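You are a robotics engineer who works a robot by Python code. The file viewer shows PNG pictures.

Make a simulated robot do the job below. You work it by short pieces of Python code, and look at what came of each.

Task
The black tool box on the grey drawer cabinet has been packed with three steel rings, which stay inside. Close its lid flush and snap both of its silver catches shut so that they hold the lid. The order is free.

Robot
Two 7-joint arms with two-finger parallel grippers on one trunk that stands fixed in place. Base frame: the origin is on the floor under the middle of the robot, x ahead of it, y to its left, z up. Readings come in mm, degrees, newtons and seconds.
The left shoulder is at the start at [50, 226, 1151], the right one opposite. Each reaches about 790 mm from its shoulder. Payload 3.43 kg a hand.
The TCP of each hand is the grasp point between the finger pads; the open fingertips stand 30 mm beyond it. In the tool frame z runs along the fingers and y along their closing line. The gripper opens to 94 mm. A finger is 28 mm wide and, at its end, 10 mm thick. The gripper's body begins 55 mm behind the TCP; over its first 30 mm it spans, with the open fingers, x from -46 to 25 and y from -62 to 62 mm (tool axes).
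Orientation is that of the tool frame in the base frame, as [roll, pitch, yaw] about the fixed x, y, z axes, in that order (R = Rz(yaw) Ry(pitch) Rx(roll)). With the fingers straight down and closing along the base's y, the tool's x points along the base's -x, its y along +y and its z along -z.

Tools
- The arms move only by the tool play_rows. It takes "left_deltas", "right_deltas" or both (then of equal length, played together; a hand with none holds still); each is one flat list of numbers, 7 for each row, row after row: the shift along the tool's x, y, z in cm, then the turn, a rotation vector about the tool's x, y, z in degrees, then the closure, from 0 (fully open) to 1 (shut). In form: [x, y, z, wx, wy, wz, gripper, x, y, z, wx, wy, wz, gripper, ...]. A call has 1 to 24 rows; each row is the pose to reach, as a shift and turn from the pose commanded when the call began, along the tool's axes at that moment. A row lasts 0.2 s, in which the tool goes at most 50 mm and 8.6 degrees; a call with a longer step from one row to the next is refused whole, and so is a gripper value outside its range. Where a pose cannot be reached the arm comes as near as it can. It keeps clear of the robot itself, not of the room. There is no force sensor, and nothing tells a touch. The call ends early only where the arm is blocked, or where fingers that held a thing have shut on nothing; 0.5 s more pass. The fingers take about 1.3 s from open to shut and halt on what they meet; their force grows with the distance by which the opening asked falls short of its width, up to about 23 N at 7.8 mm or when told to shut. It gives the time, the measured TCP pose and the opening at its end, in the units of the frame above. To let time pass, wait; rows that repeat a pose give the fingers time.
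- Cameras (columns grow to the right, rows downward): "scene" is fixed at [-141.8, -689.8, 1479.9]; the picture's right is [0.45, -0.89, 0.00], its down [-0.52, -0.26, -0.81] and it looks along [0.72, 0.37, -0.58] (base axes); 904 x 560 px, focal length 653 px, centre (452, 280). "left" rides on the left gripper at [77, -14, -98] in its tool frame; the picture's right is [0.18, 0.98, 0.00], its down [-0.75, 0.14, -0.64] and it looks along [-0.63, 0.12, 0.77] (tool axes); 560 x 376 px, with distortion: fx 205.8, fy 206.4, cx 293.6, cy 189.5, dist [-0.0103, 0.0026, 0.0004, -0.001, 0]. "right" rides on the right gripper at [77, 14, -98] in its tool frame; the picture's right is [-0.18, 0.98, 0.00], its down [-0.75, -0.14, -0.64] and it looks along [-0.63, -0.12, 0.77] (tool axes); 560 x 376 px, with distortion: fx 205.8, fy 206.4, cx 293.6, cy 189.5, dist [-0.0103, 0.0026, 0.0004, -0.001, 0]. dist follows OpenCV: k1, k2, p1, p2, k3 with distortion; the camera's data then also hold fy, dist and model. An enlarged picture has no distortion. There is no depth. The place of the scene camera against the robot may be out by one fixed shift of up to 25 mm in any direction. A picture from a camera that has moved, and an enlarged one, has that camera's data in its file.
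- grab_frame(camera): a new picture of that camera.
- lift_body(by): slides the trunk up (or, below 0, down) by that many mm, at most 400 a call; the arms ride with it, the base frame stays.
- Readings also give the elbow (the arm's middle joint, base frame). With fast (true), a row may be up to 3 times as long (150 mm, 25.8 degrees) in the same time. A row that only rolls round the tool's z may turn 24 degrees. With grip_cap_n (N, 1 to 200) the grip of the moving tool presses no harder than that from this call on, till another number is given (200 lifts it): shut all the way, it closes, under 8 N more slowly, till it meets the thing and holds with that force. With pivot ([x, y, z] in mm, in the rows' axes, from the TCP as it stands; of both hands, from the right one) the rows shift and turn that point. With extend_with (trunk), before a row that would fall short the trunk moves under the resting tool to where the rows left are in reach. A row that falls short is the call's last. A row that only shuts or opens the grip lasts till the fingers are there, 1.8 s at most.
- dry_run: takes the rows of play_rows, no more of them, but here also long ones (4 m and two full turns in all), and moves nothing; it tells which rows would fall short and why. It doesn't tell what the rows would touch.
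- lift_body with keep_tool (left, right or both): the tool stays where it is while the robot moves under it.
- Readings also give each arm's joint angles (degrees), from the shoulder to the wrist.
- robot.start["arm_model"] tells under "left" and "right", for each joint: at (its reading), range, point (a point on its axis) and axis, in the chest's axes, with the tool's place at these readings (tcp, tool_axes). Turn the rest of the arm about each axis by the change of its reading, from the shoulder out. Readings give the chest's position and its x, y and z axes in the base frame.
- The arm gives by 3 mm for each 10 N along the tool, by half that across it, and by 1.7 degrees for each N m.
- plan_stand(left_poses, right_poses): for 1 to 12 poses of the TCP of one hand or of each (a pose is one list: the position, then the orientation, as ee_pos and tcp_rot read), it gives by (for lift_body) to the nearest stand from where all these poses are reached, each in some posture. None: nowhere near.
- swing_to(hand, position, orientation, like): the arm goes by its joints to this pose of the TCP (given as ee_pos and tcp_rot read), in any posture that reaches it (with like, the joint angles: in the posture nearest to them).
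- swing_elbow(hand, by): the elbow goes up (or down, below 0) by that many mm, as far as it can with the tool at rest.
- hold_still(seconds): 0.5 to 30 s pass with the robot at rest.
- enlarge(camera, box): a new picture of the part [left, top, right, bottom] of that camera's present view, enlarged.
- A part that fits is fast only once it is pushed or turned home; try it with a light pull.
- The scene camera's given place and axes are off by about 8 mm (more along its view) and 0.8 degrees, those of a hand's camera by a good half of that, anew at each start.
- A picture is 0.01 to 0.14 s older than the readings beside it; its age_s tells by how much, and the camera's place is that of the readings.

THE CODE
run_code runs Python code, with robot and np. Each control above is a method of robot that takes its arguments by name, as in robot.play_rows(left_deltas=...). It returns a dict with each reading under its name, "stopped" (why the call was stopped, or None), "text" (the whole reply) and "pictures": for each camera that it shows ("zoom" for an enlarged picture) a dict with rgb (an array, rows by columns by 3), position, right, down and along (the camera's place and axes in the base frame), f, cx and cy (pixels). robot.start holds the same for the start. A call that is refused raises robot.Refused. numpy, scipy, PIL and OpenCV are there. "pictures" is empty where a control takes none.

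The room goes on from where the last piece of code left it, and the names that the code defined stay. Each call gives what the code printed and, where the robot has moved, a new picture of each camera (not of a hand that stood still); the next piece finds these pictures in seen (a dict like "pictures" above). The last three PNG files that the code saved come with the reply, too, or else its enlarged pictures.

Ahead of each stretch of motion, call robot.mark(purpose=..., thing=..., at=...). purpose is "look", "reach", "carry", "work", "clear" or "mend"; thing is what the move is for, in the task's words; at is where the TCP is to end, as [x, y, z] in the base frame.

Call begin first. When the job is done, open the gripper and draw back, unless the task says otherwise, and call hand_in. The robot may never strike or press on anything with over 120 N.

Request:
begin()

```text
The code runs in /workdir/runs/start0.
t: 0.0
left_ee_pos: [409.0, -27.6, 1219.5]
left_tcp_rot: [-179.9, 0.0, -180.0]
left_gripper_width: 93.7
left_joint angles: [119.7, 4.6, -80.7, 71.0, -64.4, 109.3, -106.6]
left_elbow: [313.8, 229.5, 1303.7]
right_ee_pos: [222.6, -344.2, 1195.9]
right_tcp_rot: [-179.9, -0.1, 180.0]
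right_gripper_width: 94.3
right_joint angles: [26.5, 108.7, 18.9, 124.2, -46.3, 114.4, -137.2]
right_elbow: [20.8, -513.2, 1251.2]
trunk travel left (down, up): [-178.0, 89.0]
chest position: [0.3, 1.0, 1149.5]
chest axes: [[1.0, 0.0, 0.0], [0.0, 1.0, 0.0], [0.0, 0.0, 1.0]]
at 0 s; pictures: scene, right, left
```

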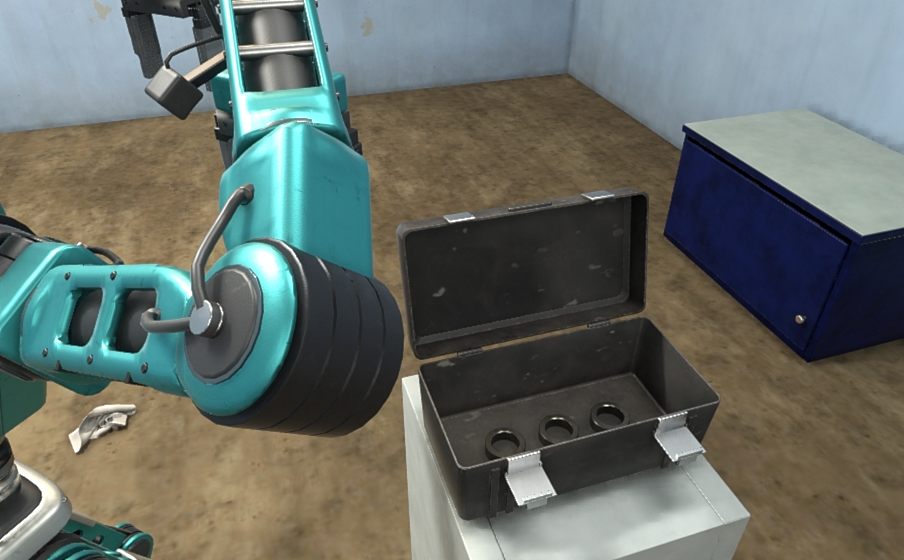

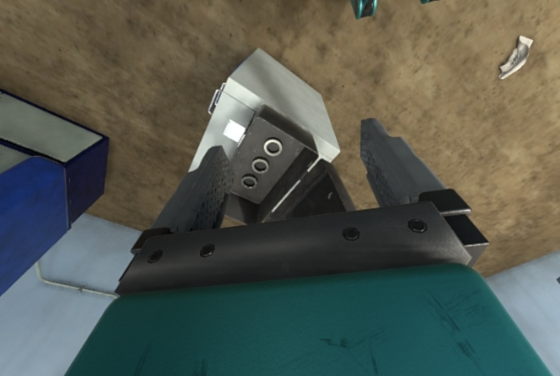

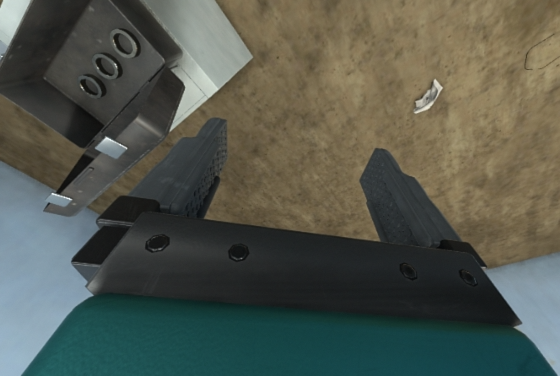

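```python
import pprint
from PIL import Image
s=robot.start
print({k:v for k,v in s.items() if k not in('pictures','text')})
for c,p in s['pictures'].items():
    print(c,{k:v for k,v in p.items() if k!='rgb'})
z1=robot.enlarge(camera='scene',box=[380,170,760,560])['pictures']['zoom']
z2=robot.enlarge(camera='scene',box=[470,430,590,530])['pictures']['zoom']
z3=robot.enlarge(camera='scene',box=[620,385,740,485])['pictures']['zoom']
print({k:v for k,v in z1.items() if k!='rgb'}, z1['rgb'].shape)
```

```text
{'stopped': None, 't': 0.0, 'left_ee_pos': [409.0, -27.6, 1219.5], 'left_tcp_rot': [-179.9, 0.0, -180.0], 'left_gripper_width': 93.7, 'left_joint angles': [119.7, 4.6, -80.7, 71.0, -64.4, 109.3, -106.6], 'left_elbow': [313.8, 229.5, 1303.7], 'right_ee_pos': [222.6, -344.2, 1195.9], 'right_tcp_rot': [-179.9, -0.1, 180.0], 'right_gripper_width': 94.3, 'right_joint angles': [26.5, 108.7, 18.9, 124.2, -46.3, 114.4, -137.2], 'right_elbow': [20.8, -513.2, 1251.2], 'trunk travel left (down, up)': [-178.0, 89.0], 'chest position': [0.3, 1.0, 1149.5], 'chest axes': [[1.0, 0.0, 0.0], [0.0, 1.0, 0.0], [0.0, 0.0, 1.0]], 'arm_model': {'left': {'at': [119.71, 4.63, -80.69, 71.0, -64.36, 109.28, -106.63], 'range': [[-66.0, 170.0], [-23.0, 147.0], [-147.0, 147.0], [2.0, 144.0], [-164.0, 164.0], [-115.0, 115.0], [-172.0, 172.0]], 'point': [[50.0, 161.2, 0.0], [50.0, 225.6, 0.0], [128.9, 233.0, 45.0], [312.8, 230.5, 153.7], [354.8, 153.4, 193.0], [409.0, -27.3, 259.2], [409.1, -27.3, 204.2]], 'axis': [[0.0, -1.0, 0.0], [-0.4956, 0.0, 0.8686], [-0.8657, -0.0807, -0.494], [0.5004, -0.1613, -0.8506], [-0.2715, 0.9037, -0.3311], [0.9577, 0.2877, 0.0001], [-0.0004, 0.0009, 1.0]], 'slides': [False, False, False, False, False, False, False], 'tcp': [409.1, -27.5, 69.2], 'tool_axes': [[-1.0, -0.0016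, -0.0004], [-0.0016, 1.0, -0.0009], [0.0004, -0.0009, -1.0]]}, 'right': {'at': [26.45, 108.75, 18.88, 124.23, -46.29, 114.41, -137.21], 'range': [[-66.0, 170.0], [-23.0, 147.0], [-147.0, 147.0], [2.0, 144.0], [-164.0, 164.0], [-115.0, 115.0], [-172.0, 172.0]], 'point': [[50.0, -161.2, 0.0], [50.0, -225.6, 0.0], [37.0, -311.9, 26.2], [20.7, -511.2, 101.3], [89.2, -467.5, 152.8], [222.8, -343.8, 235.5], [222.8, -343.8, 180.5]], 'axis': [[0.0, -1.0, 0.0], [-0.8953, 0.0, -0.4455], [-0.1432, -0.9469, 0.2877], [-0.6888, 0.3041, 0.6581], [0.6681, 0.6186, 0.4134], [-0.6794, 0.7338, -0.0001], [0.0002, 0.0, -1.0]], 'slides': [False, False, False, False, False, False, False], 'tcp': [222.8, -343.8, 45.5], 'tool_axes': [[-1.0, -0.0001, -0.0002], [-0.0001, 1.0, 0.0], [0.0002, 0.0, -1.0]]}}}
scene {'position': array([-141.8, -689.8, 1479.9]), 'right': array([ 0.4526, -0.8917,  0.    ]), 'down': array([-0.5196, -0.2637, -0.8127]), 'along': array([ 0.7247,  0.3679, -0.5827]), 'f': 653.4, 'cx': 452.0, 'cy': 280.0, 'age_s': 0.057}
right {'position': array([ 146.3, -330.5, 1294.4]), 'right': array([1.832e-01, 9.831e-01, 2.000e-04]), 'down': array([ 0.7533, -0.1406,  0.6424]), 'along': array([ 0.6316, -0.1176, -0.7663]), 'f': 205.8, 'cx': 293.6, 'cy': 189.5, 'fy': 206.4, 'dist': array([-0.0103,  0.0026,  0.0004, -0.001 ,  0.    ]), 'model': 'radial', 'age_s': 0.03}
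left {'position': array([ 331.8,  -42.2, 1317.9]), 'right': array([-1.869e-01,  9.824e-01,  2.000e-04]), 'down': array([0.7524, 0.143 , 0.6429]), 'along': array([ 0.6316,  0.1203, -0.7659]), 'f': 205.8, 'cx': 293.6, 'cy': 189.5, 'fy': 206.4, 'dist': array([-0.0103,  0.0026,  0.0004, -0.001 ,  0.    ]), 'model': 'radial', 'age_s': 0.018}
{'position': array([-141.8, -689.8, 1479.9]), 'right': array([ 0.4526, -0.8917,  0.    ]), 'down': array([-0.5196, -0.2637, -0.8127]), 'along': array([ 0.7247,  0.3679, -0.5827]), 'f': 938.2, 'cx': 282.6, 'cy': 157.9, 'age_s': 0.057} (560, 904, 3)
at 0 s; pictures: 002_zoom.png, 003_zoom.png, 004_zoom.png
```

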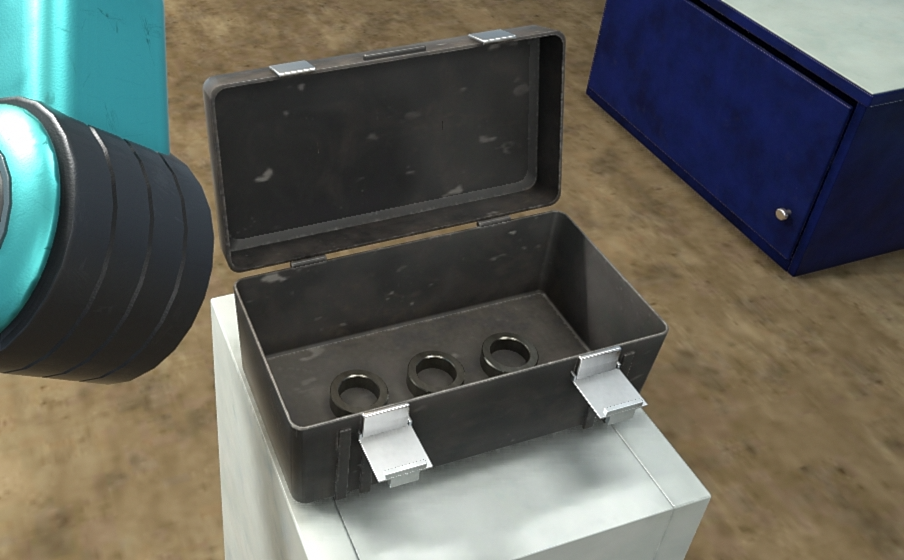

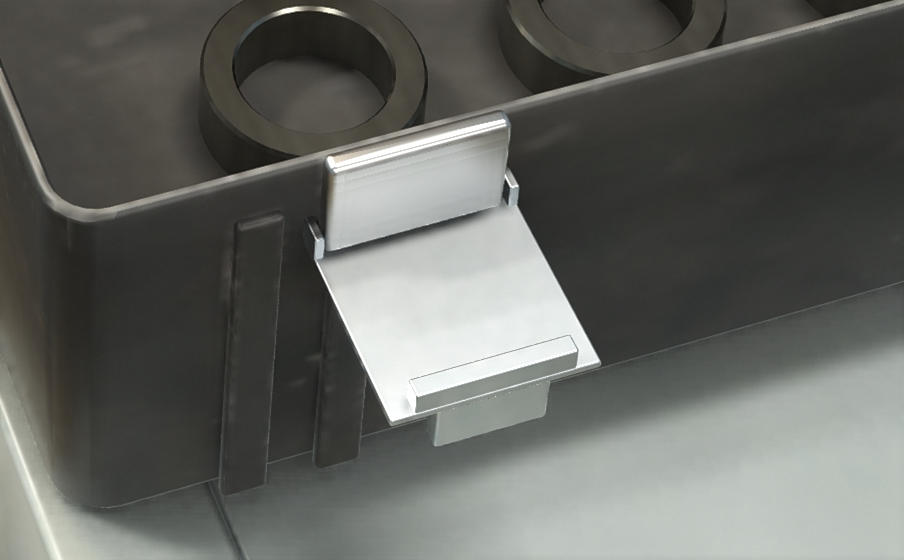

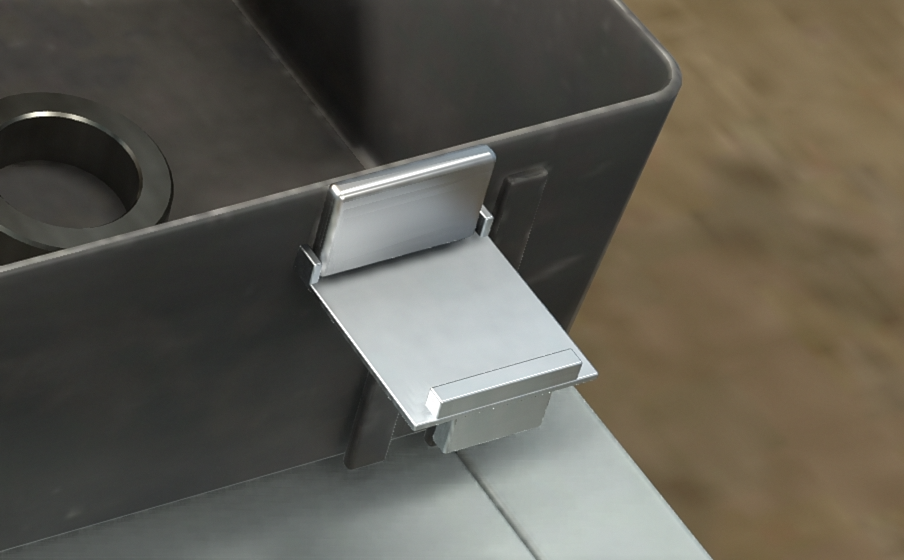

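```python
zr=robot.enlarge(camera='right',box=[180,40,380,240])['pictures']['zoom']
zl=robot.enlarge(camera='left',box=[0,0,270,230])['pictures']['zoom']
z4=robot.enlarge(camera='scene',box=[385,175,665,375])['pictures']['zoom']
for z in (zr,zl,z4): print({k:v for k,v in z.items() if k!='rgb'}, z['rgb'].shape)
```

```text
{'position': array([ 146.3, -330.5, 1294.4]), 'right': array([1.832e-01, 9.831e-01, 2.000e-04]), 'down': array([ 0.7533, -0.1406,  0.6424]), 'along': array([ 0.6316, -0.1176, -0.7663]), 'f': 385.0, 'cx': 305.1, 'cy': 280.9, 'age_s': 0.03} (375, 560, 3)
{'position': array([ 331.8,  -42.2, 1317.9]), 'right': array([-1.869e-01,  9.824e-01,  2.000e-04]), 'down': array([0.7524, 0.143 , 0.6429]), 'along': array([ 0.6316,  0.1203, -0.7659]), 'f': 334.2, 'cx': 483.1, 'cy': 309.6, 'age_s': 0.018} (375, 560, 3)
{'position': array([-141.8, -689.8, 1479.9]), 'right': array([ 0.4526, -0.8917,  0.    ]), 'down': array([-0.5196, -0.2637, -0.8127]), 'along': array([ 0.7247,  0.3679, -0.5827]), 'f': 1829.6, 'cx': 247.6, 'cy': 294.0, 'age_s': 0.057} (560, 904, 3)
at 0 s; pictures: 005_zoom.png, 006_zoom.png, 007_zoom.png
```

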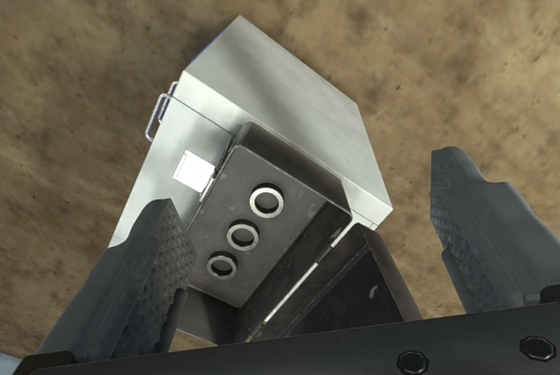

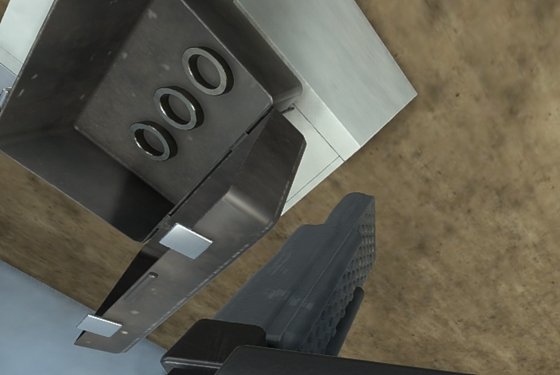

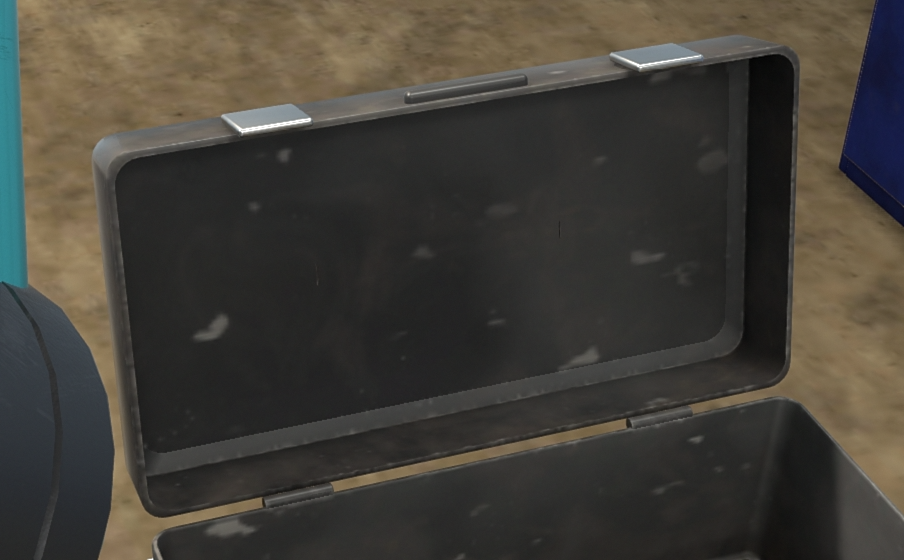

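```python
def ray(p,u,v):
    d=p['along']+p['right']*(u-p['cx'])/p['f']+p['down']*(v-p['cy'])/p.get('fy',p['f'])
    return np.array(p['position'],float), d/np.linalg.norm(d)
def tri(*obs):
    A=np.zeros((3,3));b=np.zeros(3);R=[]
    for p,u,v in obs:
        o,d=ray(p,u,v);M=np.eye(3)-np.outer(d,d);A+=M;b+=M@o;R.append((o,M))
    X=np.linalg.solve(A,b)
    return X.round(1),[round(float(np.linalg.norm(M@(X-o))),1) for o,M in R]
def proj(p,X):
    d=np.array(X,float)-p['position'];z=d@p['along']
    return np.stack([p['cx']+p['f']*(d@p['right'])/z,p['cy']+p.get('fy',p['f'])*(d@p['down'])/z],-1)
def onz(p,u,v,z):
    o,d=ray(p,u,v);return (o+d*(z-o[2])/d[2]).round(1)
print('ring1',tri((z1,357,391),(zr,266,201),(zl,205,70)))
print('ring2',tri((z1,434,370),(zr,242,236),(zl,175,107)))
print('ring3',tri((z1,509,351),(zr,221,265),(zl,149,141)))
print('keeper1',tri((z4,266,119),(zl,186,241)))
print('keeper2',tri((z4,656,57),(zl,100,326)))
print('flap1',tri((z2,455,312),(zr,194,171)))
zr2=robot.enlarge(camera='right',box=[205,95,305,162])['pictures']['zoom']
zr3=robot.enlarge(camera='right',box=[220,135,355,230])['pictures']['zoom']
zl2=robot.enlarge(camera='left',box=[30,120,170,225])['pictures']['zoom']
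```

```text
ring1 (array([ 462.6, -456. ,  698.5]), [20.1, 12.4, 9.7])
ring2 (array([ 524.4, -518.8,  699.4]), [20.8, 12.6, 9.3])
ring3 (array([ 587.5, -582.6,  696.8]), [22.3, 15.5, 7.5])
keeper1 (array([ 572.7, -329.4, 1002.2]), [13.0, 13.0])
keeper2 (array([ 729.8, -488.2, 1001.2]), [11.5, 11.5])
flap1 (array([ 357.6, -535.9,  777.9]), [14.4, 14.4])
at 0 s; pictures: 008_zoom.png, 009_zoom.png, 010_zoom.png
```

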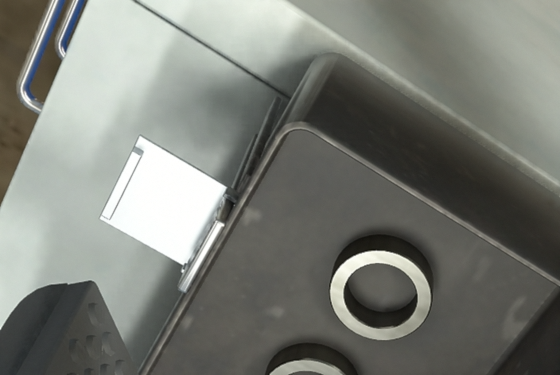

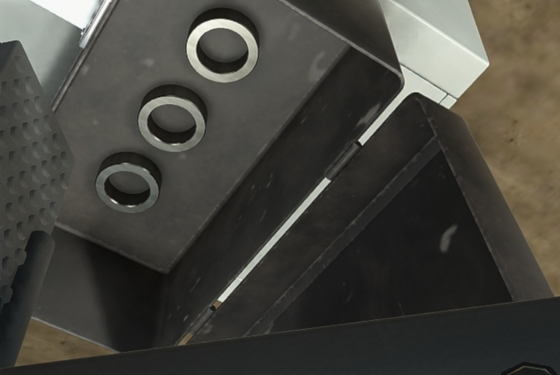

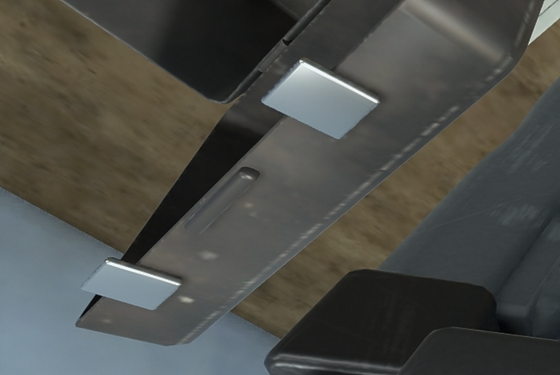

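```python
z5=robot.enlarge(camera='scene',box=[100,0,260,125])['pictures']['zoom']
z6=robot.enlarge(camera='scene',box=[392,195,512,275])['pictures']['zoom']
zl3=robot.enlarge(camera='left',box=[70,10,270,140])['pictures']['zoom']
```

```text
at 0 s; pictures: 011_zoom.png, 012_zoom.png, 013_zoom.png
```

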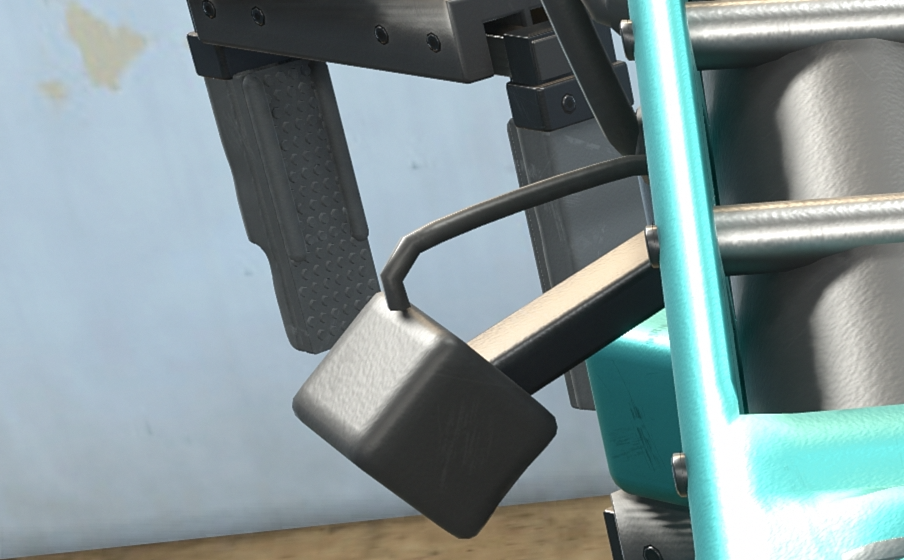

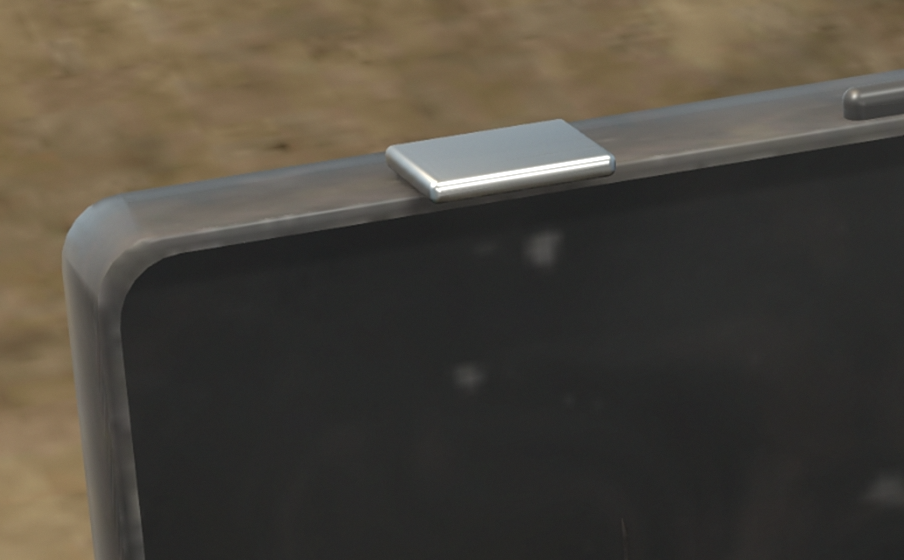

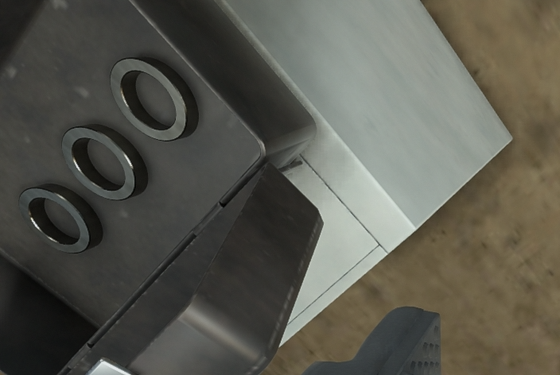

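```python
from scipy.optimize import least_squares
from scipy.spatial.transform import Rotation as Ro
S0=robot.start['pictures']['scene']
obs={
'r1':[('s',z2,312,73),('r',zr2,381,295),('r',zr3,222,49),('l',zl3,148,99)],
'r2':[('s',z1,434,371),('r',zr3,171,123),('l',zl3,98,162)],
'r3':[('s',z1,509,352),('r',zr3,128,187),('l',zl3,54,219)],
'f1ol':[('s',z2,389,421),('r',zr2,139,134)],
'f1or':[('s',z2,601,363),('r',zr2,100,219)],
'f1il':[('s',z2,316,261),('r',zr2,226,187)],
'f1ir':[('s',z2,517,205),('r',zr2,183,265)],
'k1a':[('s',z6,435,187),('l',zl2,303,60)],
'k1b':[('s',z6,387,147),('l',zl2,381,100)],
'k1c':[('s',z6,562,119),('l',zl2,339,139)],
'k1d':[('s',z6,613,157),('l',zl2,262,100)],
'k2a':[('s',z4,639,65),('l',zl2,109,260)],
'k2b':[('s',z4,611,52),('l',zl2,181,283)],
'k2c':[('s',z4,673,43),('l',zl2,152,310)],
'k2d':[('s',z4,702,56),('l',zl2,81,288)],
'h1a':[('s',z4,264,502),('r',zr3,357,145),('l',zl3,222,204)],
'h1b':[('s',z4,333,490),('r',zr3,329,177)],
'h2a':[('s',z4,628,424),('r',zr3,214,305)],
'cbl':[('s',z1,211,298),('r',zr,392,209),('l',zl3,416,229)],
'cfloor':[('r',zr,358,105),('l',zl3,513,139)],
}
names=list(obs)
def corr(p,c):
    q=dict(p);R=Ro.from_rotvec(np.radians(c[3:6])).as_matrix()
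    q['position']=p['position']+c[:3]
    for k in('right','down','along'):q[k]=R@p[k]
    return q
def res(x):
    C={'s':x[:6],'r':x[6:12],'l':x[12:18]};P=dict(zip(names,x[18:].reshape(-1,3)));r=[]
    for n in names:
        for c,p,u,v in obs[n]:
            sg=max(1.0,p['f']/1200) if c=='s' else max(1.0,p['f']/600)
            r+=list((proj(corr(p,C[c]),P[n])-[u,v])/sg)
    r+=list(C['s'][:3]/14)+list(C['s'][3:]/0.6)
    for c in'rl': r+=list(C[c][:3]/3.5)+list(C[c][3:]/0.35)
    for a,b in[('r1','r2'),('r2','r3'),('k1a','k2a'),('k1c','k2c'),('f1ol','f1or'),('h1a','h2a')]: r.append((P[a][2]-P[b][2])/1)
    r.append(P['cfloor'][2]/10);r+=list((P['cfloor'][:2]-P['cbl'][:2])/4)
    return np.array(r)
x0=np.r_[np.zeros(18),np.concatenate([tri(*[o[1:] for o in obs[n]])[0] for n in names])]
sol=least_squares(res,x0,loss='soft_l1');x=sol.x
print(sol.cost,x[:18].reshape(3,6).round(2))
P=dict(zip(names,x[18:].reshape(-1,3)))
for n in names: print(n,P[n].round(1))
print(np.round(res(x),1))
CS=x[:6];CR=x[6:12]
```

```text
11.232189342535872 [[-1.949e+01  3.200e+00 -1.140e+01 -2.100e-01  1.500e-01  2.000e-01]
 [-1.510e+00  1.760e+00  4.590e+00 -1.000e-02 -3.900e-01 -1.100e-01]
 [ 2.620e+00 -2.050e+00 -2.780e+00 -1.400e-01  1.200e-01  3.900e-01]]
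r1 [ 465.  -458.4  684.3]
r2 [ 527.7 -521.   684.9]
r3 [ 591.3 -584.4  684.9]
f1ol [ 322.5 -534.9  757.4]
f1or [ 359.6 -571.7  757. ]
f1il [ 355.1 -503.1  757.6]
f1ir [ 391.6 -539.2  757.6]
k1a [ 544.2 -322.7  995.8]
k1b [ 565.8 -300.1  987.4]
k1c [ 593.2 -327.6  988.2]
k1d [ 570.5 -349.8  996.3]
k2a [ 701.9 -480.2  995.7]
k2b [ 723.7 -458.6  987.5]
k2c [ 750.6 -485.9  988.2]
k2d [ 728.3 -507.3  996.2]
h1a [ 510.2 -354.9  785.5]
h1b [ 541.3 -382.2  781. ]
h2a [ 666.6 -511.6  785.1]
cbl [ 537.7 -232.7  657.2]
cfloor [ 5.379e+02 -2.300e+02 -5.000e-01]
[-0.2 -0.5 -0.2 -0.5  0.1  0.4 -0.2 -0.2  0.7  0.5  0.7 -0.4  0.1  0.1
 -0.5  0.3 -0.4  0.1 -0.1  0.4  0.1  0.5  0.4  0.3 -0.2 -0.4 -0.5 -0.1
  0.1 -0.1  0.  -0.1 -0.1  0.1 -0.   0.1  0.   0.   0.  -0.  -0.3  0.4
 -0.2  0.3  0.3 -0.5  0.2 -0.4 -0.   0.  -0.   0.  -0.2  0.4 -0.1  0.3
 -0.2  0.6 -0.1  0.5  0.3 -0.7  0.2 -0.7  0.3 -0.8  0.2 -0.6  0.4  0.1
  0.3 -1.  -0.1  0.4  0.1 -0.1  0.  -0.2 -0.9  0.1 -1.3  1.5  0.3  0.1
  1.1  0.4  0.1 -0.3 -0.2  0.  -0.1 -0.  -1.4  0.2 -0.8 -0.3  0.3  0.3
 -0.4  0.5  1.3 -0.  -1.1 -0.3  0.7 -0.6 -0.8 -0.4  0.3  1.1 -0.6  0.
  0.  -0.1  0.4  0.4 -0.   0.1  0.7]
at 0 s; pictures: none, as the robot has not moved
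```

```python
np.set_printoptions(suppress=True,linewidth=160)
psi=np.radians(-45.0)
U=np.array([np.cos(psi),np.sin(psi),0]);V=np.array([-np.sin(psi),np.cos(psi),0]);Z=np.array([0,0,1.])
B=np.stack([U,V,Z],1)
def tob(X): return (np.array(X)@B)
def frb(b): return B@np.array(b,float)
for n in names: print(n,tob(P[n]).round(1))
def onpl(p,u,v,ax,val):
    o,d=ray(p,u,v);o=tob(o);d=tob(d);return (o+d*(val-o[ax])/d[ax]).round(1)
c1,c2,c3,c4,c6=[corr(z,CS) for z in(z1,z2,z3,z4,z6)]
print('flap2',[onpl(c3,*q,2,757.4) for q in[(414,428),(598,373),(312,285),(487,236)]])
for zr_ in(778,781,784):
  print('rim',zr_,[onpl(c2,*q,2,zr_) for q in[(130,207),(880,8),(2,72)]],[onpl(c3,*q,2,zr_) for q in[(5,270),(640,101),(625,2)]],[onpl(c4,*q,2,zr_) for q in[(190,527),(760,399)]])
  print('  rimR',[onpl(corr(zr2,CR),*q,2,zr_) for q in[(270,145),(146,362),(330,140),(550,292)]])
print('cab',onpl(c1,711,495,2,657),onpl(c1,211,298,2,657),onpl(corr(zr,CR),183,70,2,657))
print('boxbottom',onpl(c2,130,503,2,657),onpl(c2,890,285,2,657))
```

```text
r1 [652.9   4.7 684.3]
r2 [741.5   4.7 684.9]
r3 [831.4   4.9 684.9]
f1ol [ 606.3 -150.2  757.4]
f1or [ 658.5 -150.   757. ]
f1il [ 606.8 -104.6  757.6]
f1ir [ 658.1 -104.4  757.6]
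k1a [613.  156.6 995.8]
k1b [612.3 187.9 987.4]
k1c [651.1 187.8 988.2]
k1d [650.8 156.1 996.3]
k2a [835.9 156.7 995.7]
k2b [836.  187.5 987.5]
k2c [874.4 187.2 988.2]
k2d [873.7 156.2 996.2]
h1a [611.7 109.8 785.5]
h1b [653.  112.6 781. ]
h2a [833.1 109.6 785.1]
cbl [544.8 215.7 657.2]
cfloor [543.  217.7  -0.5]
flap2 [array([ 830.1, -150.4,  757.4]), array([ 882.2, -149.7,  757.4]), array([ 830.9, -104.4,  757.4]), array([ 881.8, -104. ,  757.4])]
rim 778 [array([564.7, -91.7, 778. ]), array([758.6, -91.6, 778. ]), array([548.6, -45. , 778. ])] [array([748.9, -91.8, 778. ]), array([930.6, -91.6, 778. ]), array([948.6, -60.2, 778. ])] [array([569.1, 111.2, 778. ]), array([924.7, 113.7, 778. ])]
  rimR [array([566.7, -97.6, 778. ]), array([709.1, -97.9, 778. ]), array([548.9, -75.8, 778. ]), array([555.1,  54.4, 778. ])]
rim 781 [array([563.8, -93.9, 781. ]), array([756.9, -93.8, 781. ]), array([547.8, -47.4, 781. ])] [array([747.3, -94. , 781. ]), array([928.1, -93.8, 781. ]), array([946.1, -62.6, 781. ])] [array([568.3, 108.1, 781. ]), array([922.3, 110.6, 781. ])]
  rimR [array([565.3, -97.8, 781. ]), array([707. , -98.1, 781. ]), array([547.7, -76.1, 781. ]), array([553.8,  53.4, 781. ])]
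rim 784 [array([563. , -96.1, 784. ]), array([755.2, -96. , 784. ]), array([547. , -49.8, 784. ])] [array([745.7, -96.2, 784. ]), array([925.7, -96. , 784. ]), array([943.6, -64.9, 784. ])] [array([567.4, 105. , 784. ]), array([919.9, 107.5, 784. ])]
  rimR [array([564., -98., 784.]), array([704.8, -98.3, 784. ]), array([546.4, -76.4, 784. ]), array([552.6,  52.3, 784. ])]
cab [ 946.1 -201.3  657. ] [544.4 216.3 657. ] [ 546.5 -205.3  657. ]
boxbottom [568.4 -88.5 657. ] [782.4 -88.3 657. ]
at 0 s; pictures: none, as the robot has not moved
```

```python
# lid outline
print('lid far rim',[onpl(c4,*q,0,942) for q in[(798,75),(795,200),(789,360)]])
print('lid far inner',[onpl(c4,*q,0,938) for q in[(749,70),(742,335)]],[onpl(c4,*q,0,930) for q in[(728,70),(723,320)]])
cl2=corr(zl2,x[12:18]);cl3=corr(zl3,x[12:18])
print('lid near (left cam)',[onpl(cl3,*q,0,547) for q in[(268,163),(190,300),(318,208),(262,340),(323,222),(275,345)]])
print('lid near (right cam)',[onpl(corr(zr3,CR),*q,0,547) for q in[(420,98),(512,298),(463,120),(552,292)]])
AM=robot.start['arm_model']
def fk(side,q,chest):
    m=AM[side];T=np.eye(4);pts=[]
    for i in range(7):
        a=np.array(m['axis'][i]);a=a/np.linalg.norm(a);p=np.array(m['point'][i])
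        pts.append(T[:3,:3]@p+T[:3,3]+chest)
        R=Ro.from_rotvec(a*np.radians(q[i]-m['at'][i])).as_matrix()
        D=np.eye(4);D[:3,:3]=R;D[:3,3]=p-R@p;T=T@D
    return T[:3,:3]@m['tcp']+T[:3,3]+chest, T[:3,:3]@np.array(m['tool_axes']).T, np.array(pts)
def ik(side,pos,R,q0,chest,w=0.02):
    rg=np.array(AM[side]['range'])
    def f(q):
        p,Rq,_=fk(side,q,chest)
        return np.r_[p-pos,np.degrees(Ro.from_matrix(Rq@R.T).as_rotvec())*3,w*(q-q0)]
    s=least_squares(f,np.clip(q0,rg[:,0]+1,rg[:,1]-1),bounds=(rg[:,0],rg[:,1]))
    return s.x,np.linalg.norm(s.fun[:6])
def Rzx(z,xx):
    z=np.array(z,float);z/=np.linalg.norm(z);xx=np.array(xx,float);xx=xx-z*(xx@z);xx/=np.linalg.norm(xx)
    return np.stack([xx,np.cross(z,xx),z],1)
HV,HZ=110.,786.
def lidpose(a,r=170,h=25,u=546,sgn=1):
    a=np.radians(a);rad=-np.cos(a)*V+np.sin(a)*Z;n=np.sin(a)*V+np.cos(a)*Z
    return frb([u,HV,HZ])+r*rad+h*n, Rzx(U,sgn*rad)
from scipy.spatial.transform import Slerp
def follow(side,poses,q,chest,n=6,pr=True):
    q=np.array(q,float)
    for pos,R in poses:
        p0,R0,_=fk(side,q,chest);sl=Slerp([0,1],Ro.from_matrix([R0,R]));em=0
        for t in np.linspace(0,1,n+1)[1:]:
            q,e=ik(side,p0+(pos-p0)*t,sl(t).as_matrix(),q,chest);em=max(em,e)
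        if pr: print('  ',tob(pos).round(),q.round(),round(em,1),'elbow',fk(side,q,chest)[2][3].round(),'turn',round(np.degrees(Ro.from_matrix(R@R0.T).magnitude())))
    return q
ch=np.array(robot.start['chest position'])
for side,dz in(('right',0),('right',-150),('left',-170)):
  for sg in(1,-1):
    print(side,dz,sg)
    follow(side,[lidpose(104,u=480,sgn=sg)]+[lidpose(a,sgn=sg) for a in(104,55,5)],robot.start[side+'_joint angles'],ch+[0,0,dz])
```

```text
lid far rim [array([942. , 162.9, 968.8]), array([942. , 142.7, 898.1]), array([942. , 117.2, 800.8])]
lid far inner [array([938. , 203.4, 951.4]), array([938. , 160.8, 788.9])] [array([930. , 212.4, 948. ]), array([930. , 171.6, 794.6])]
lid near (left cam) [array([547. , 115. , 796.6]), array([547. , 164. , 981.6]), array([547. , 156.5, 785.9]), array([547. , 202. , 965.2]), array([547. , 166.5, 796.3]), array([547. , 208.8, 960.2])]
lid near (right cam) [array([547. , 116.5, 799.3]), array([547. , 159.9, 973.8]), array([547. , 158.9, 791.8]), array([547. , 201. , 946.4])]
right 0 1
   [480. 175. 945.] [ -66.  147.   23.  136. -164.  102. -172.] 180.5 elbow [ 294. -384. 1238.] turn 158
   [546. 175. 945.] [ -66.  147.   20.  127. -164.   97. -172.] 172.8 elbow [ 294. -384. 1238.] turn 53
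   [546.  33. 940.] [ -66.  147.   13.  132. -161.  110. -162.] 29.0 elbow [ 293. -386. 1236.] turn 18
   [546. -57. 826.] [ -66.  144.   -3.  131. -164.   91. -101.] 90.1 elbow [ 281. -405. 1231.] turn 50
right 0 -1
   [480. 175. 945.] [ -66.  147.   37.  131. -155.  101.  -51.] 87.9 elbow [ 295. -380. 1241.] turn 94
   [546. 175. 945.] [ -66.  147.   32.  122. -158.   96.  -51.] 69.5 elbow [ 295. -381. 1240.] turn 22
   [546.  33. 940.] [ -66.  147.   13.  132. -161.  110.   18.] 28.9 elbow [ 293. -386. 1236.] turn 52
   [546. -57. 826.] [ -66.  144.   -3.  131. -164.   91.   79.] 90.1 elbow [ 281. -405. 1231.] turn 50
right -150 1
   [480. 175. 945.] [ -51.  147.   30.  144. -152.  112. -172.] 193.0 elbow [ 265. -382. 1148.] turn 158
   [546. 175. 945.] [ -45.  147.   16.  135. -164.   96. -172.] 187.3 elbow [ 246. -385. 1168.] turn 57
   [546.  33. 940.] [ -40.  147.   13.  142. -151.  109. -172.] 3.5 elbow [ 231. -386. 1184.] turn 17
   [546. -57. 826.] [ -61.  147.   -5.  140. -164.  115.  -98.] 8.4 elbow [ 283. -392. 1104.] turn 49
right -150 -1
   [480. 175. 945.] [ -62.  147.   54.  130. -149.  115.  -67.] 38.0 elbow [ 288. -377. 1114.] turn 94
   [546. 175. 945.] [ -66.  147.   52.  119. -155.  115.  -69.] 6.3 elbow [ 295. -377. 1096.] turn 11
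   [546.  33. 940.] [ -45.  134.   22.  142. -160.  115.   -7.] 0.0 elbow [ 217. -438. 1138.] turn 49
   [546. -57. 826.] [ -61.  147.   -5.  140. -164.  115.   82.] 8.4 elbow [ 283. -392. 1104.] turn 50
left -170 1
   [480. 175. 945.] [  28.  -23.  -37.   99. -164.   44.    3.] 28.2 elbow [194.  97. 745.] turn 158
   [546. 175. 945.] [  44.  -23.  -41.   80. -164.   35.   15.] 26.8 elbow [251.  96. 791.] turn 9
   [546.  33. 940.] [ 101.  -23.  -99.   78. -164.   49.   61.] 38.4 elbow [ 318.   90. 1028.] turn 50
   [546. -57. 826.] [  64.  -23.  -85.   73. -164.   32.  -33.] 101.7 elbow [296.  90. 863.] turn 51
left -170 -1
   [480. 175. 945.] [ 137.  -23. -131.   99. -164.   54.  -14.] 24.1 elbow [ 245.   94. 1172.] turn 94
   [546. 175. 945.] [ 124.  -23. -127.   80. -164.   44.  -29.] 23.9 elbow [ 283.   93. 1123.] turn 8
   [546.  33. 940.] [ 101.  -23.  -99.   78. -164.   49. -119.] 38.3 elbow [ 318.   90. 1028.] turn 50
   [546. -57. 826.] [  88.  -23. -101.   80. -164.   40. -172.] 108.6 elbow [322.  90. 965.] turn 51
at 0 s; pictures: none, as the robot has not moved
```

```python
def lidpose(a,r=200,h=28,u=556,sgn=1,beta=45):
    a=np.radians(a);b=np.radians(beta);rad=-np.cos(a)*V+np.sin(a)*Z;n=np.sin(a)*V+np.cos(a)*Z
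    return frb([u,HV,HZ])+r*rad+h*n, Rzx(np.sin(b)*U-np.cos(b)*rad,sgn*(np.cos(b)*U+np.sin(b)*rad))
def catchR(yaw,pitch,roll):
    # yaw from +u toward +v, pitch down, roll: 0 camera up, +90 camera right (away from the box), -90 left
    y,p,r=np.radians([yaw,pitch,roll]);hz=np.cos(y)*U+np.sin(y)*V
    z=np.cos(p)*hz-np.sin(p)*Z;up=np.sin(p)*hz+np.cos(p)*Z;rt=np.cross(z,up)
    return Rzx(z,np.cos(r)*up+np.sin(r)*rt)
q0=robot.start['right_joint angles']
for dz in(0,-100,-170):
 for beta in(30,45):
  for sg in(1,-1):
    print('dz',dz,'beta',beta,'sg',sg)
    q=follow('right',[lidpose(a,sgn=sg,beta=beta) for a in(105,55,5)],q0,ch+[0,0,dz])
    if dz<0:
        R=catchR(45,25,0)
        follow('right',[(frb([610,-190,745]),R),(frb([834,-165,745]),R),(frb([834,-128,805]),R)],q,ch+[0,0,dz])
```

```text
dz 0 beta 30 sg 1
   [556. 189. 972.] [ -41.  147.    5.  119. -164.   22. -172.] 158.1 elbow [ 232. -389. 1331.] turn 141
   [556.  18. 966.] [ -21.  147.  -17.  133. -164.   22. -172.] 32.8 elbow [ 159. -395. 1377.] turn 5
   [556. -87. 831.] [  37.  105.  -81.  112. -164.   -7. -172.] 160.1 elbow [  17. -523. 1198.] turn 56
dz 0 beta 30 sg -1
   [556. 189. 972.] [-66. 147.  54.  95. -99.  83. -80.] 10.9 elbow [ 296. -377. 1246.] turn 52
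   [556.  18. 966.] [ -60.   78.   52.  133. -130.   52.  -81.] 0.0 elbow [  16. -525. 1115.] turn 48
   [556. -87. 831.] [ -53.   53.   16.   98. -156.  -36.  -66.] 0.1 elbow [ -81. -471. 1027.] turn 50
dz 0 beta 45 sg 1
   [556. 189. 972.] [ -45.  147.    9.  125. -164.   45. -172.] 162.0 elbow [ 246. -387. 1317.] turn 145
   [556.  18. 966.] [ -28.  144.  -10.  138. -164.   49. -172.] 25.3 elbow [ 182. -406. 1356.] turn 6
   [556. -87. 831.] [  35.  105.  -76.  122. -164.   20. -172.] 153.5 elbow [  21. -523. 1200.] turn 55
dz 0 beta 45 sg -1
   [556. 189. 972.] [ -66.  147.   51.  104. -114.   86.  -71.] 17.0 elbow [ 296. -377. 1245.] turn 60
   [556.  18. 966.] [ -62.   83.   45.  139. -159.   60.  -57.] 0.0 elbow [  35. -528. 1126.] turn 47
   [556. -87. 831.] [ -48.   35.   21.  105. -161.  -21.  -72.] 0.0 elbow [-119. -404.  970.] turn 50
dz -100 beta 30 sg 1
   [556. 189. 972.] [ -25.  147.    1.  120. -164.    9. -172.] 176.2 elbow [ 176. -390. 1272.] turn 141
   [556.  18. 966.] [  -0.  147.  -24.  134. -164.   10. -172.] 30.7 elbow [  69. -397. 1300.] turn 10
   [556. -87. 831.] [  46.  119.  -79.  123. -164.   -7. -172.] 131.4 elbow [ -40. -499. 1144.] turn 45
   [ 610. -190.  745.] [ -66.  147.  -21.  124. -164.   77. -172.] 175.9 elbow [ 287. -396. 1134.] turn 110
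   [ 834. -165.  745.] [ -66.  147.  -25.   81. -164.   28. -172.] 183.8 elbow [ 286. -397. 1135.] turn 57
   [ 834. -128.  805.] [ -66.  147.  -23.   77. -164.   30. -172.] 168.7 elbow [ 287. -396. 1135.] turn 58
dz -100 beta 30 sg -1
   [556. 189. 972.] [-62. 147.  65.  90. -96.  98. -89.] 0.0 elbow [ 288. -375. 1165.] turn 52
   [556.  18. 966.] [ -55.   80.   70.  133. -110.   68.  -88.] 0.0 elbow [  28. -527. 1025.] turn 50
   [556. -87. 831.] [ -36.   22.   48.  114.  -64.   45. -166.] 0.0 elbow [-102. -351.  818.] turn 50
   [ 610. -190.  745.] [-62.  46.  42. 100. -41.  20. -83.] 0.0 elbow [-121. -451.  940.] turn 99
   [ 834. -165.  745.] [ 22.  59.  -5.  30. -51.  46. -87.] 0.0 elbow [ 126. -485.  912.] turn 0
   [ 834. -128.  805.] [ 13.  68.  -8.  51. -52.  36. -69.] 0.0 elbow [  97. -504.  938.] turn 0
dz -100 beta 45 sg 1
   [556. 189. 972.] [ -28.  147.    5.  128. -164.   35. -172.] 179.3 elbow [ 188. -389. 1266.] turn 145
   [556.  18. 966.] [  -4.  147.  -19.  142. -164.   36. -172.] 20.4 elbow [  88. -396. 1299.] turn 11
   [556. -87. 831.] [  46.  119.  -76.  133. -164.   19. -172.] 123.9 elbow [ -40. -500. 1143.] turn 46
   [ 610. -190.  745.] [ -66.  147.  -21.  124. -164.   77. -172.] 175.9 elbow [ 287. -396. 1134.] turn 107
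   [ 834. -165.  745.] [ -66.  147.  -25.   81. -164.   28. -172.] 183.8 elbow [ 286. -397. 1135.] turn 57
   [ 834. -128.  805.] [ -66.  147.  -23.   77. -164.   30. -172.] 168.7 elbow [ 287. -396. 1135.] turn 58
dz -100 beta 45 sg -1
   [556. 189. 972.] [ -63.  147.   63.   99. -110.  100.  -82.] 0.0 elbow [ 289. -375. 1163.] turn 60
   [556.  18. 966.] [ -57.   82.   66.  141. -134.   71.  -71.] 0.0 elbow [  35. -528. 1029.] turn 50
   [556. -87. 831.] [ -59.   38.   36.  123. -152.   -9.  -71.] 0.0 elbow [-141. -420.  917.] turn 50
   [ 610. -190.  745.] [ -66.   51.   35.   99. -164.  -15.   44.] 19.1 elbow [-108. -469.  961.] turn 95
   [ 834. -165.  745.] [  43.   70.  -77.   30. -164.  -42.   74.] 0.1 elbow [ 137. -503.  962.] turn 5
   [ 834. -128.  805.] [  65.   80.  -99.   51. -164.  -30.   78.] 0.0 elbow [ 117. -520. 1016.] turn 0
dz -170 beta 30 sg 1
   [556. 189. 972.] [ -16.  147.   -1.  116. -164.   -3. -172.] 190.5 elbow [ 139. -390. 1219.] turn 141
   [556.  18. 966.] [  11.  147.  -27.  130. -164.   -2. -172.] 46.4 elbow [  20. -398. 1228.] turn 16
   [556. -87. 831.] [  51.  128.  -76.  128. -164.  -10. -172.] 107.1 elbow [ -78. -477. 1091.] turn 37
   [ 610. -190.  745.] [ -66.  147.  -22.  128. -164.   92. -172.] 172.5 elbow [ 287. -396. 1065.] turn 106
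   [ 834. -165.  745.] [ -66.  147.  -27.   78. -164.   32. -172.] 172.1 elbow [ 286. -398. 1065.] turn 57
   [ 834. -128.  805.] [ -66.  147.  -24.   73. -164.   33. -172.] 169.8 elbow [ 286. -397. 1065.] turn 57
dz -170 beta 30 sg -1
   [556. 189. 972.] [-62. 147.  76.  85. -97. 109. -96.] 0.1 elbow [ 286. -374. 1101.] turn 52
   [556.  18. 966.] [ -57.   86.   86.  128. -100.   77.  -90.] 0.0 elbow [  50. -529.  977.] turn 50
   [556. -87. 831.] [ -39.   27.   55.  122.  -68.   44. -151.] 0.0 elbow [-106. -378.  768.] turn 50
   [ 610. -190.  745.] [-66.  43.  56. 109. -62.  25. -57.] 0.0 elbow [-137. -444.  884.] turn 99
   [ 834. -165.  745.] [ 10.  66.   4.  47. -58.  43. -70.] 0.0 elbow [  91. -503.  863.] turn 0
   [ 834. -128.  805.] [  8.  73.   1.  58. -61.  38. -55.] 0.0 elbow [  83. -516.  897.] turn 0
dz -170 beta 45 sg 1
   [556. 189. 972.] [ -17.  147.    2.  126. -164.   25. -172.] 193.8 elbow [ 144. -389. 1218.] turn 145
   [556.  18. 966.] [   9.  147.  -23.  141. -164.   28. -172.] 42.6 elbow [  30. -396. 1230.] turn 16
   [556. -87. 831.] [  51.  128.  -73.  138. -164.   16. -172.] 99.2 elbow [ -80. -476. 1091.] turn 37
   [ 610. -190.  745.] [ -66.  147.  -22.  128. -164.   92. -172.] 172.5 elbow [ 287. -396. 1065.] turn 104
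   [ 834. -165.  745.] [ -66.  147.  -27.   78. -164.   32. -172.] 172.1 elbow [ 286. -398. 1065.] turn 57
   [ 834. -128.  805.] [ -66.  147.  -24.   73. -164.   33. -172.] 169.8 elbow [ 286. -397. 1065.] turn 57
dz -170 beta 45 sg -1
   [556. 189. 972.] [ -58.  147.   69.   95. -107.  105.  -89.] 0.0 elbow [ 278. -374. 1115.] turn 60
   [556.  18. 966.] [ -50.   86.   76.  137. -119.   80.  -77.] 0.0 elbow [  54. -529.  976.] turn 50
   [556. -87. 831.] [ -66.   40.   50.  131. -158.   -2.  -55.] 0.5 elbow [-149. -430.  877.] turn 50
   [ 610. -190.  745.] [-65.  43.  56. 109. -63.  26. -56.] 0.9 elbow [-137. -443.  880.] turn 95
   [ 834. -165.  745.] [ 10.  66.   5.  47. -59.  44. -70.] 0.0 elbow [  91. -502.  862.] turn 0
   [ 834. -128.  805.] [  8.  73.   1.  58. -62.  38. -55.] 0.0 elbow [  83. -515.  895.] turn 0
at 0 s; pictures: none, as the robot has not moved
```

```python
def eul(R): return Ro.from_matrix(R).as_euler('xyz',degrees=True)
def pl(pos,R): return [float(a) for a in np.r_[pos,eul(R)]]
R=catchR(45,25,0)
poses=[lidpose(a,sgn=-1,beta=35) for a in(105,80,55,30,5)]+[(frb([610,-190,745]),R),(frb([834,-165,745]),R),(frb([834,-128,805]),R)]
r=robot.plan_stand(right_poses=[pl(*p) for p in poses]);print(r['text'])
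rng=np.random.default_rng(0)
def allik(side,pos,R,chest,n=25):
    rg=np.array(AM[side]['range']);out=[]
    for i in range(n):
        q,e=ik(side,pos,R,rng.uniform(rg[:,0],rg[:,1]),chest,w=0.003)
        if e<1: out.append((min((q-rg[:,0]).min(),(rg[:,1]-q).min()),q))
    out.sort(key=lambda t:-t[0]);return out
for m,q in allik('right',*poses[0],ch+[0,0,-140])[:8]: print(round(m),q.round(),fk('right',q,ch+[0,0,-140])[2][3].round())
print('left brace options')
for pos,R in[(frb([560,125,790]),catchR(-15,20,0)),(frb([555,60,860]),catchR(-25,20,0)),(frb([555,60,860]),catchR(-25,20,180))]:
    o=allik('left',pos,R,ch+[0,0,-160])
    print(tob(pos).round(),[(round(m),q.round()) for m,q in o[:2]])
```

```text
by: None
20 [ 128.   30. -123.   91.  -92.   95.  -90.] [ 272. -360. 1167.]
15 [ 123.   32. -116.   91.  -96.  100.  -90.] [ 279. -370. 1148.]
9 [ 137.   23. -138.   91.   99.  -84.   90.] [ 257. -330. 1207.]
8 [ 137.   22. -139.   91.  -80.   84.  -90.] [ 256. -327. 1209.]
0 [ -60.  147.   68.   91.   81. -103.   90.] [ 283. -375. 1136.]
0 [ -66.  145.   77.   91.   75. -108.   89.] [ 291. -381. 1112.]
0 [ 141.   17. -147.   91.  106.  -77.   88.] [ 247. -303. 1228.]
0 [ 105.   36.  -91.   91. -112.  115.  -94.] [ 300. -385. 1078.]
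left brace options
[560. 125. 790.] [(8, array([  62.,  -15.,  -80.,   63.,   24.,  -27., -143.])), (8, array([  62.,  -15.,  -81.,   63., -156.,   27.,   37.]))]
[555.  60. 860.] [(4, array([  77.,  -19.,  -88.,   65., -137.,   24.,   36.])), (4, array([  75.,  -19.,  -86.,   65., -137.,   26.,   32.]))]
[555.  60. 860.] [(4, array([  78.,  -19.,  -89.,   65., -137.,   24., -143.])), (4, array([  83.,  -19.,  -95.,   65., -138.,   21., -133.]))]
at 0 s; pictures: scene
```

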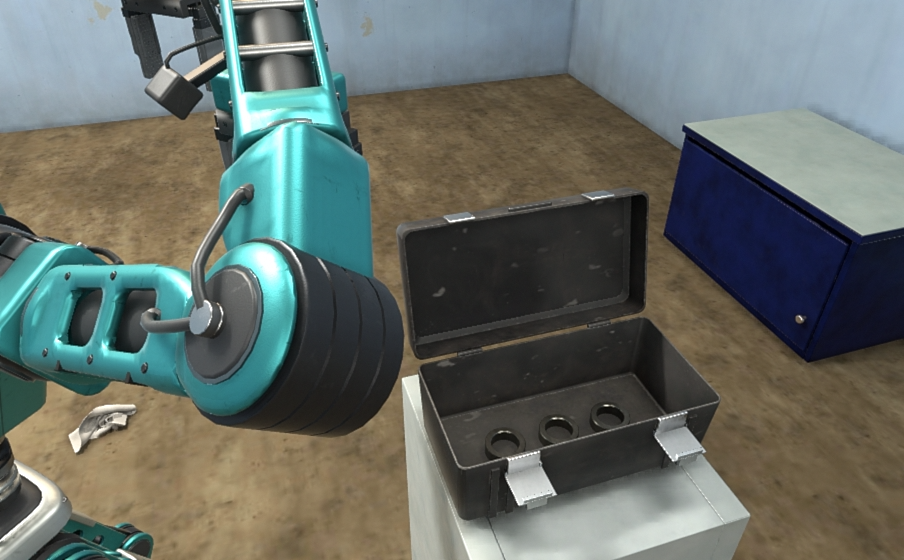

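```python
for p in poses: print(tob(p[0]).round(),robot.plan_stand(right_poses=[pl(*p)])['text'])
ST=dict(robot.start)
def cur(side='right'):
    return np.array(ST[side+'_ee_pos'],float),Ro.from_euler('xyz',ST[side+'_tcp_rot'],degrees=True).as_matrix()
def rows(path,base=None,side='right'):
    p0,R0=base or cur(side);out=[]
    for p,R,g in path:
        out+=list(R0.T@(p-p0)/10)+list(np.degrees(Ro.from_matrix(R0.T@R).as_rotvec()))+[g]
    return [float(a) for a in out]
p,R=poses[0]
path=[(p-70*R[:,2],R,0)]+[(*a,0) for a in poses]
print(robot.dry_run(right_deltas=rows(path))['text'])
```

```text
[556. 189. 972.] by: 0.0
[556. 103. 988.] by: 0.0
[556.  18. 966.] by: 0.0
[556. -49. 910.] by: 0.0
[556. -87. 831.] by: 0.0
[ 610. -190.  745.] by: 0.0
[ 834. -165.  745.] by: None
[ 834. -128.  805.] by: -100.0
right hand would fall short: row 1, 2, 7, 8, 9 (row 1: joint 1, 2 at its end (1 is at the shoulder); short by 21.0 mm and 3.0 degrees; another posture of the arm reaches the last pose; with extend_with the robot looks for a place from which the rows are in reach)
at 0 s; pictures: scene
```

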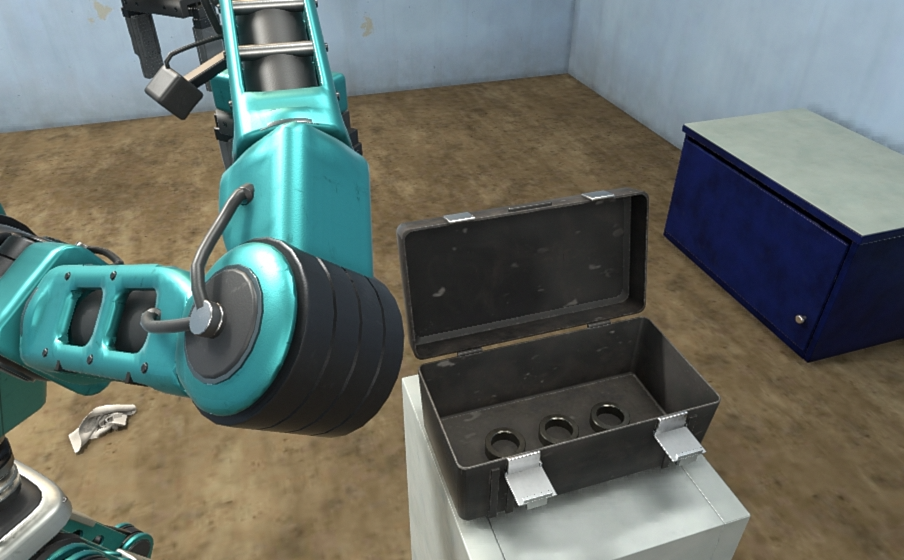

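```python
def ikm(side,pos,R,q0,chest):
    rg=np.array(AM[side]['range'])
    def f(q):
        p,Rq,_=fk(side,q,chest);m=np.minimum(q-rg[:,0],rg[:,1]-q)
        return np.r_[5*(p-pos),np.degrees(Ro.from_matrix(Rq@R.T).as_rotvec())*15,np.exp(-m/8)]
    s=least_squares(f,q0);q=s.x
    return q,round(float(np.minimum(q-rg[:,0],rg[:,1]-q).min()),1),round(np.linalg.norm(s.fun[:6])/5,1)
for dz in(-120,-145,-170):
  for beta in(15,30,45):
    p,R=lidpose(105,sgn=-1,beta=beta,u=562,r=205);o=[]
    for pp in(p-60*R[:,2],p):
        o.append(ikm('right',pp,R,np.array([-62,146,65,90,-96,98,-89.]),ch+[0,0,dz])[1:])
    p,R=lidpose(5,sgn=-1,beta=beta,u=562,r=205)
    q,m,e=ikm('right',p,R,np.array([-39,27,55,122,-68,44,-151.]),ch+[0,0,dz])
    print(dz,beta,o,q.round(),m,e,fk('right',q,ch+[0,0,dz])[2][3].round())
```

```text
-120 15 [(-5.6, np.float64(0.0)), (-1.4, np.float64(0.0))] [  -6.   15.   64.  105.  -82.   91. -156.] 15.8 0.0 [  31. -319.  741.]
-120 30 [(-3.5, np.float64(0.0)), (-0.1, np.float64(0.0))] [ -10.    7.   64.  115.  -89.   76. -154.] 17.9 0.0 [   7. -279.  733.]
-120 45 [(-3.0, np.float64(0.0)), (0.3, np.float64(0.0))] [ -30.   10.   51.  124.  -89.   40. -149.] 19.9 0.0 [ -86. -293.  766.]
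-145 15 [(-7.1, np.float64(0.0)), (-2.0, np.float64(0.0))] [  -8.   18.   63.  107.  -80.   88. -152.] 20.0 0.0 [  22. -334.  722.]
-145 30 [(-4.5, np.float64(0.0)), (-0.3, np.float64(0.0))] [ -12.   10.   63.  118.  -88.   74. -149.] 23.0 0.0 [  -1. -296.  713.]
-145 45 [(-3.5, np.float64(0.0)), (0.5, np.float64(0.0))] [ -30.   13.   53.  127.  -92.   40. -142.] 16.7 0.0 [ -88. -306.  746.]
-170 15 [(-9.0, np.float64(0.0)), (-3.0, np.float64(0.0))] [ -10.   21.   63.  110.  -77.   85. -148.] 24.0 0.0 [  12. -351.  705.]
-170 30 [(-5.7, np.float64(0.0)), (-0.9, np.float64(0.0))] [ -14.   14.   63.  121.  -86.   72. -144.] 23.4 0.0 [ -10. -315.  695.]
-170 45 [(-4.2, np.float64(0.0)), (0.3, np.float64(0.0))] [ -28.   14.   56.  130.  -96.   44. -135.] 14.0 0.0 [ -78. -313.  718.]
at 0 s; pictures: none, as the robot has not moved
```

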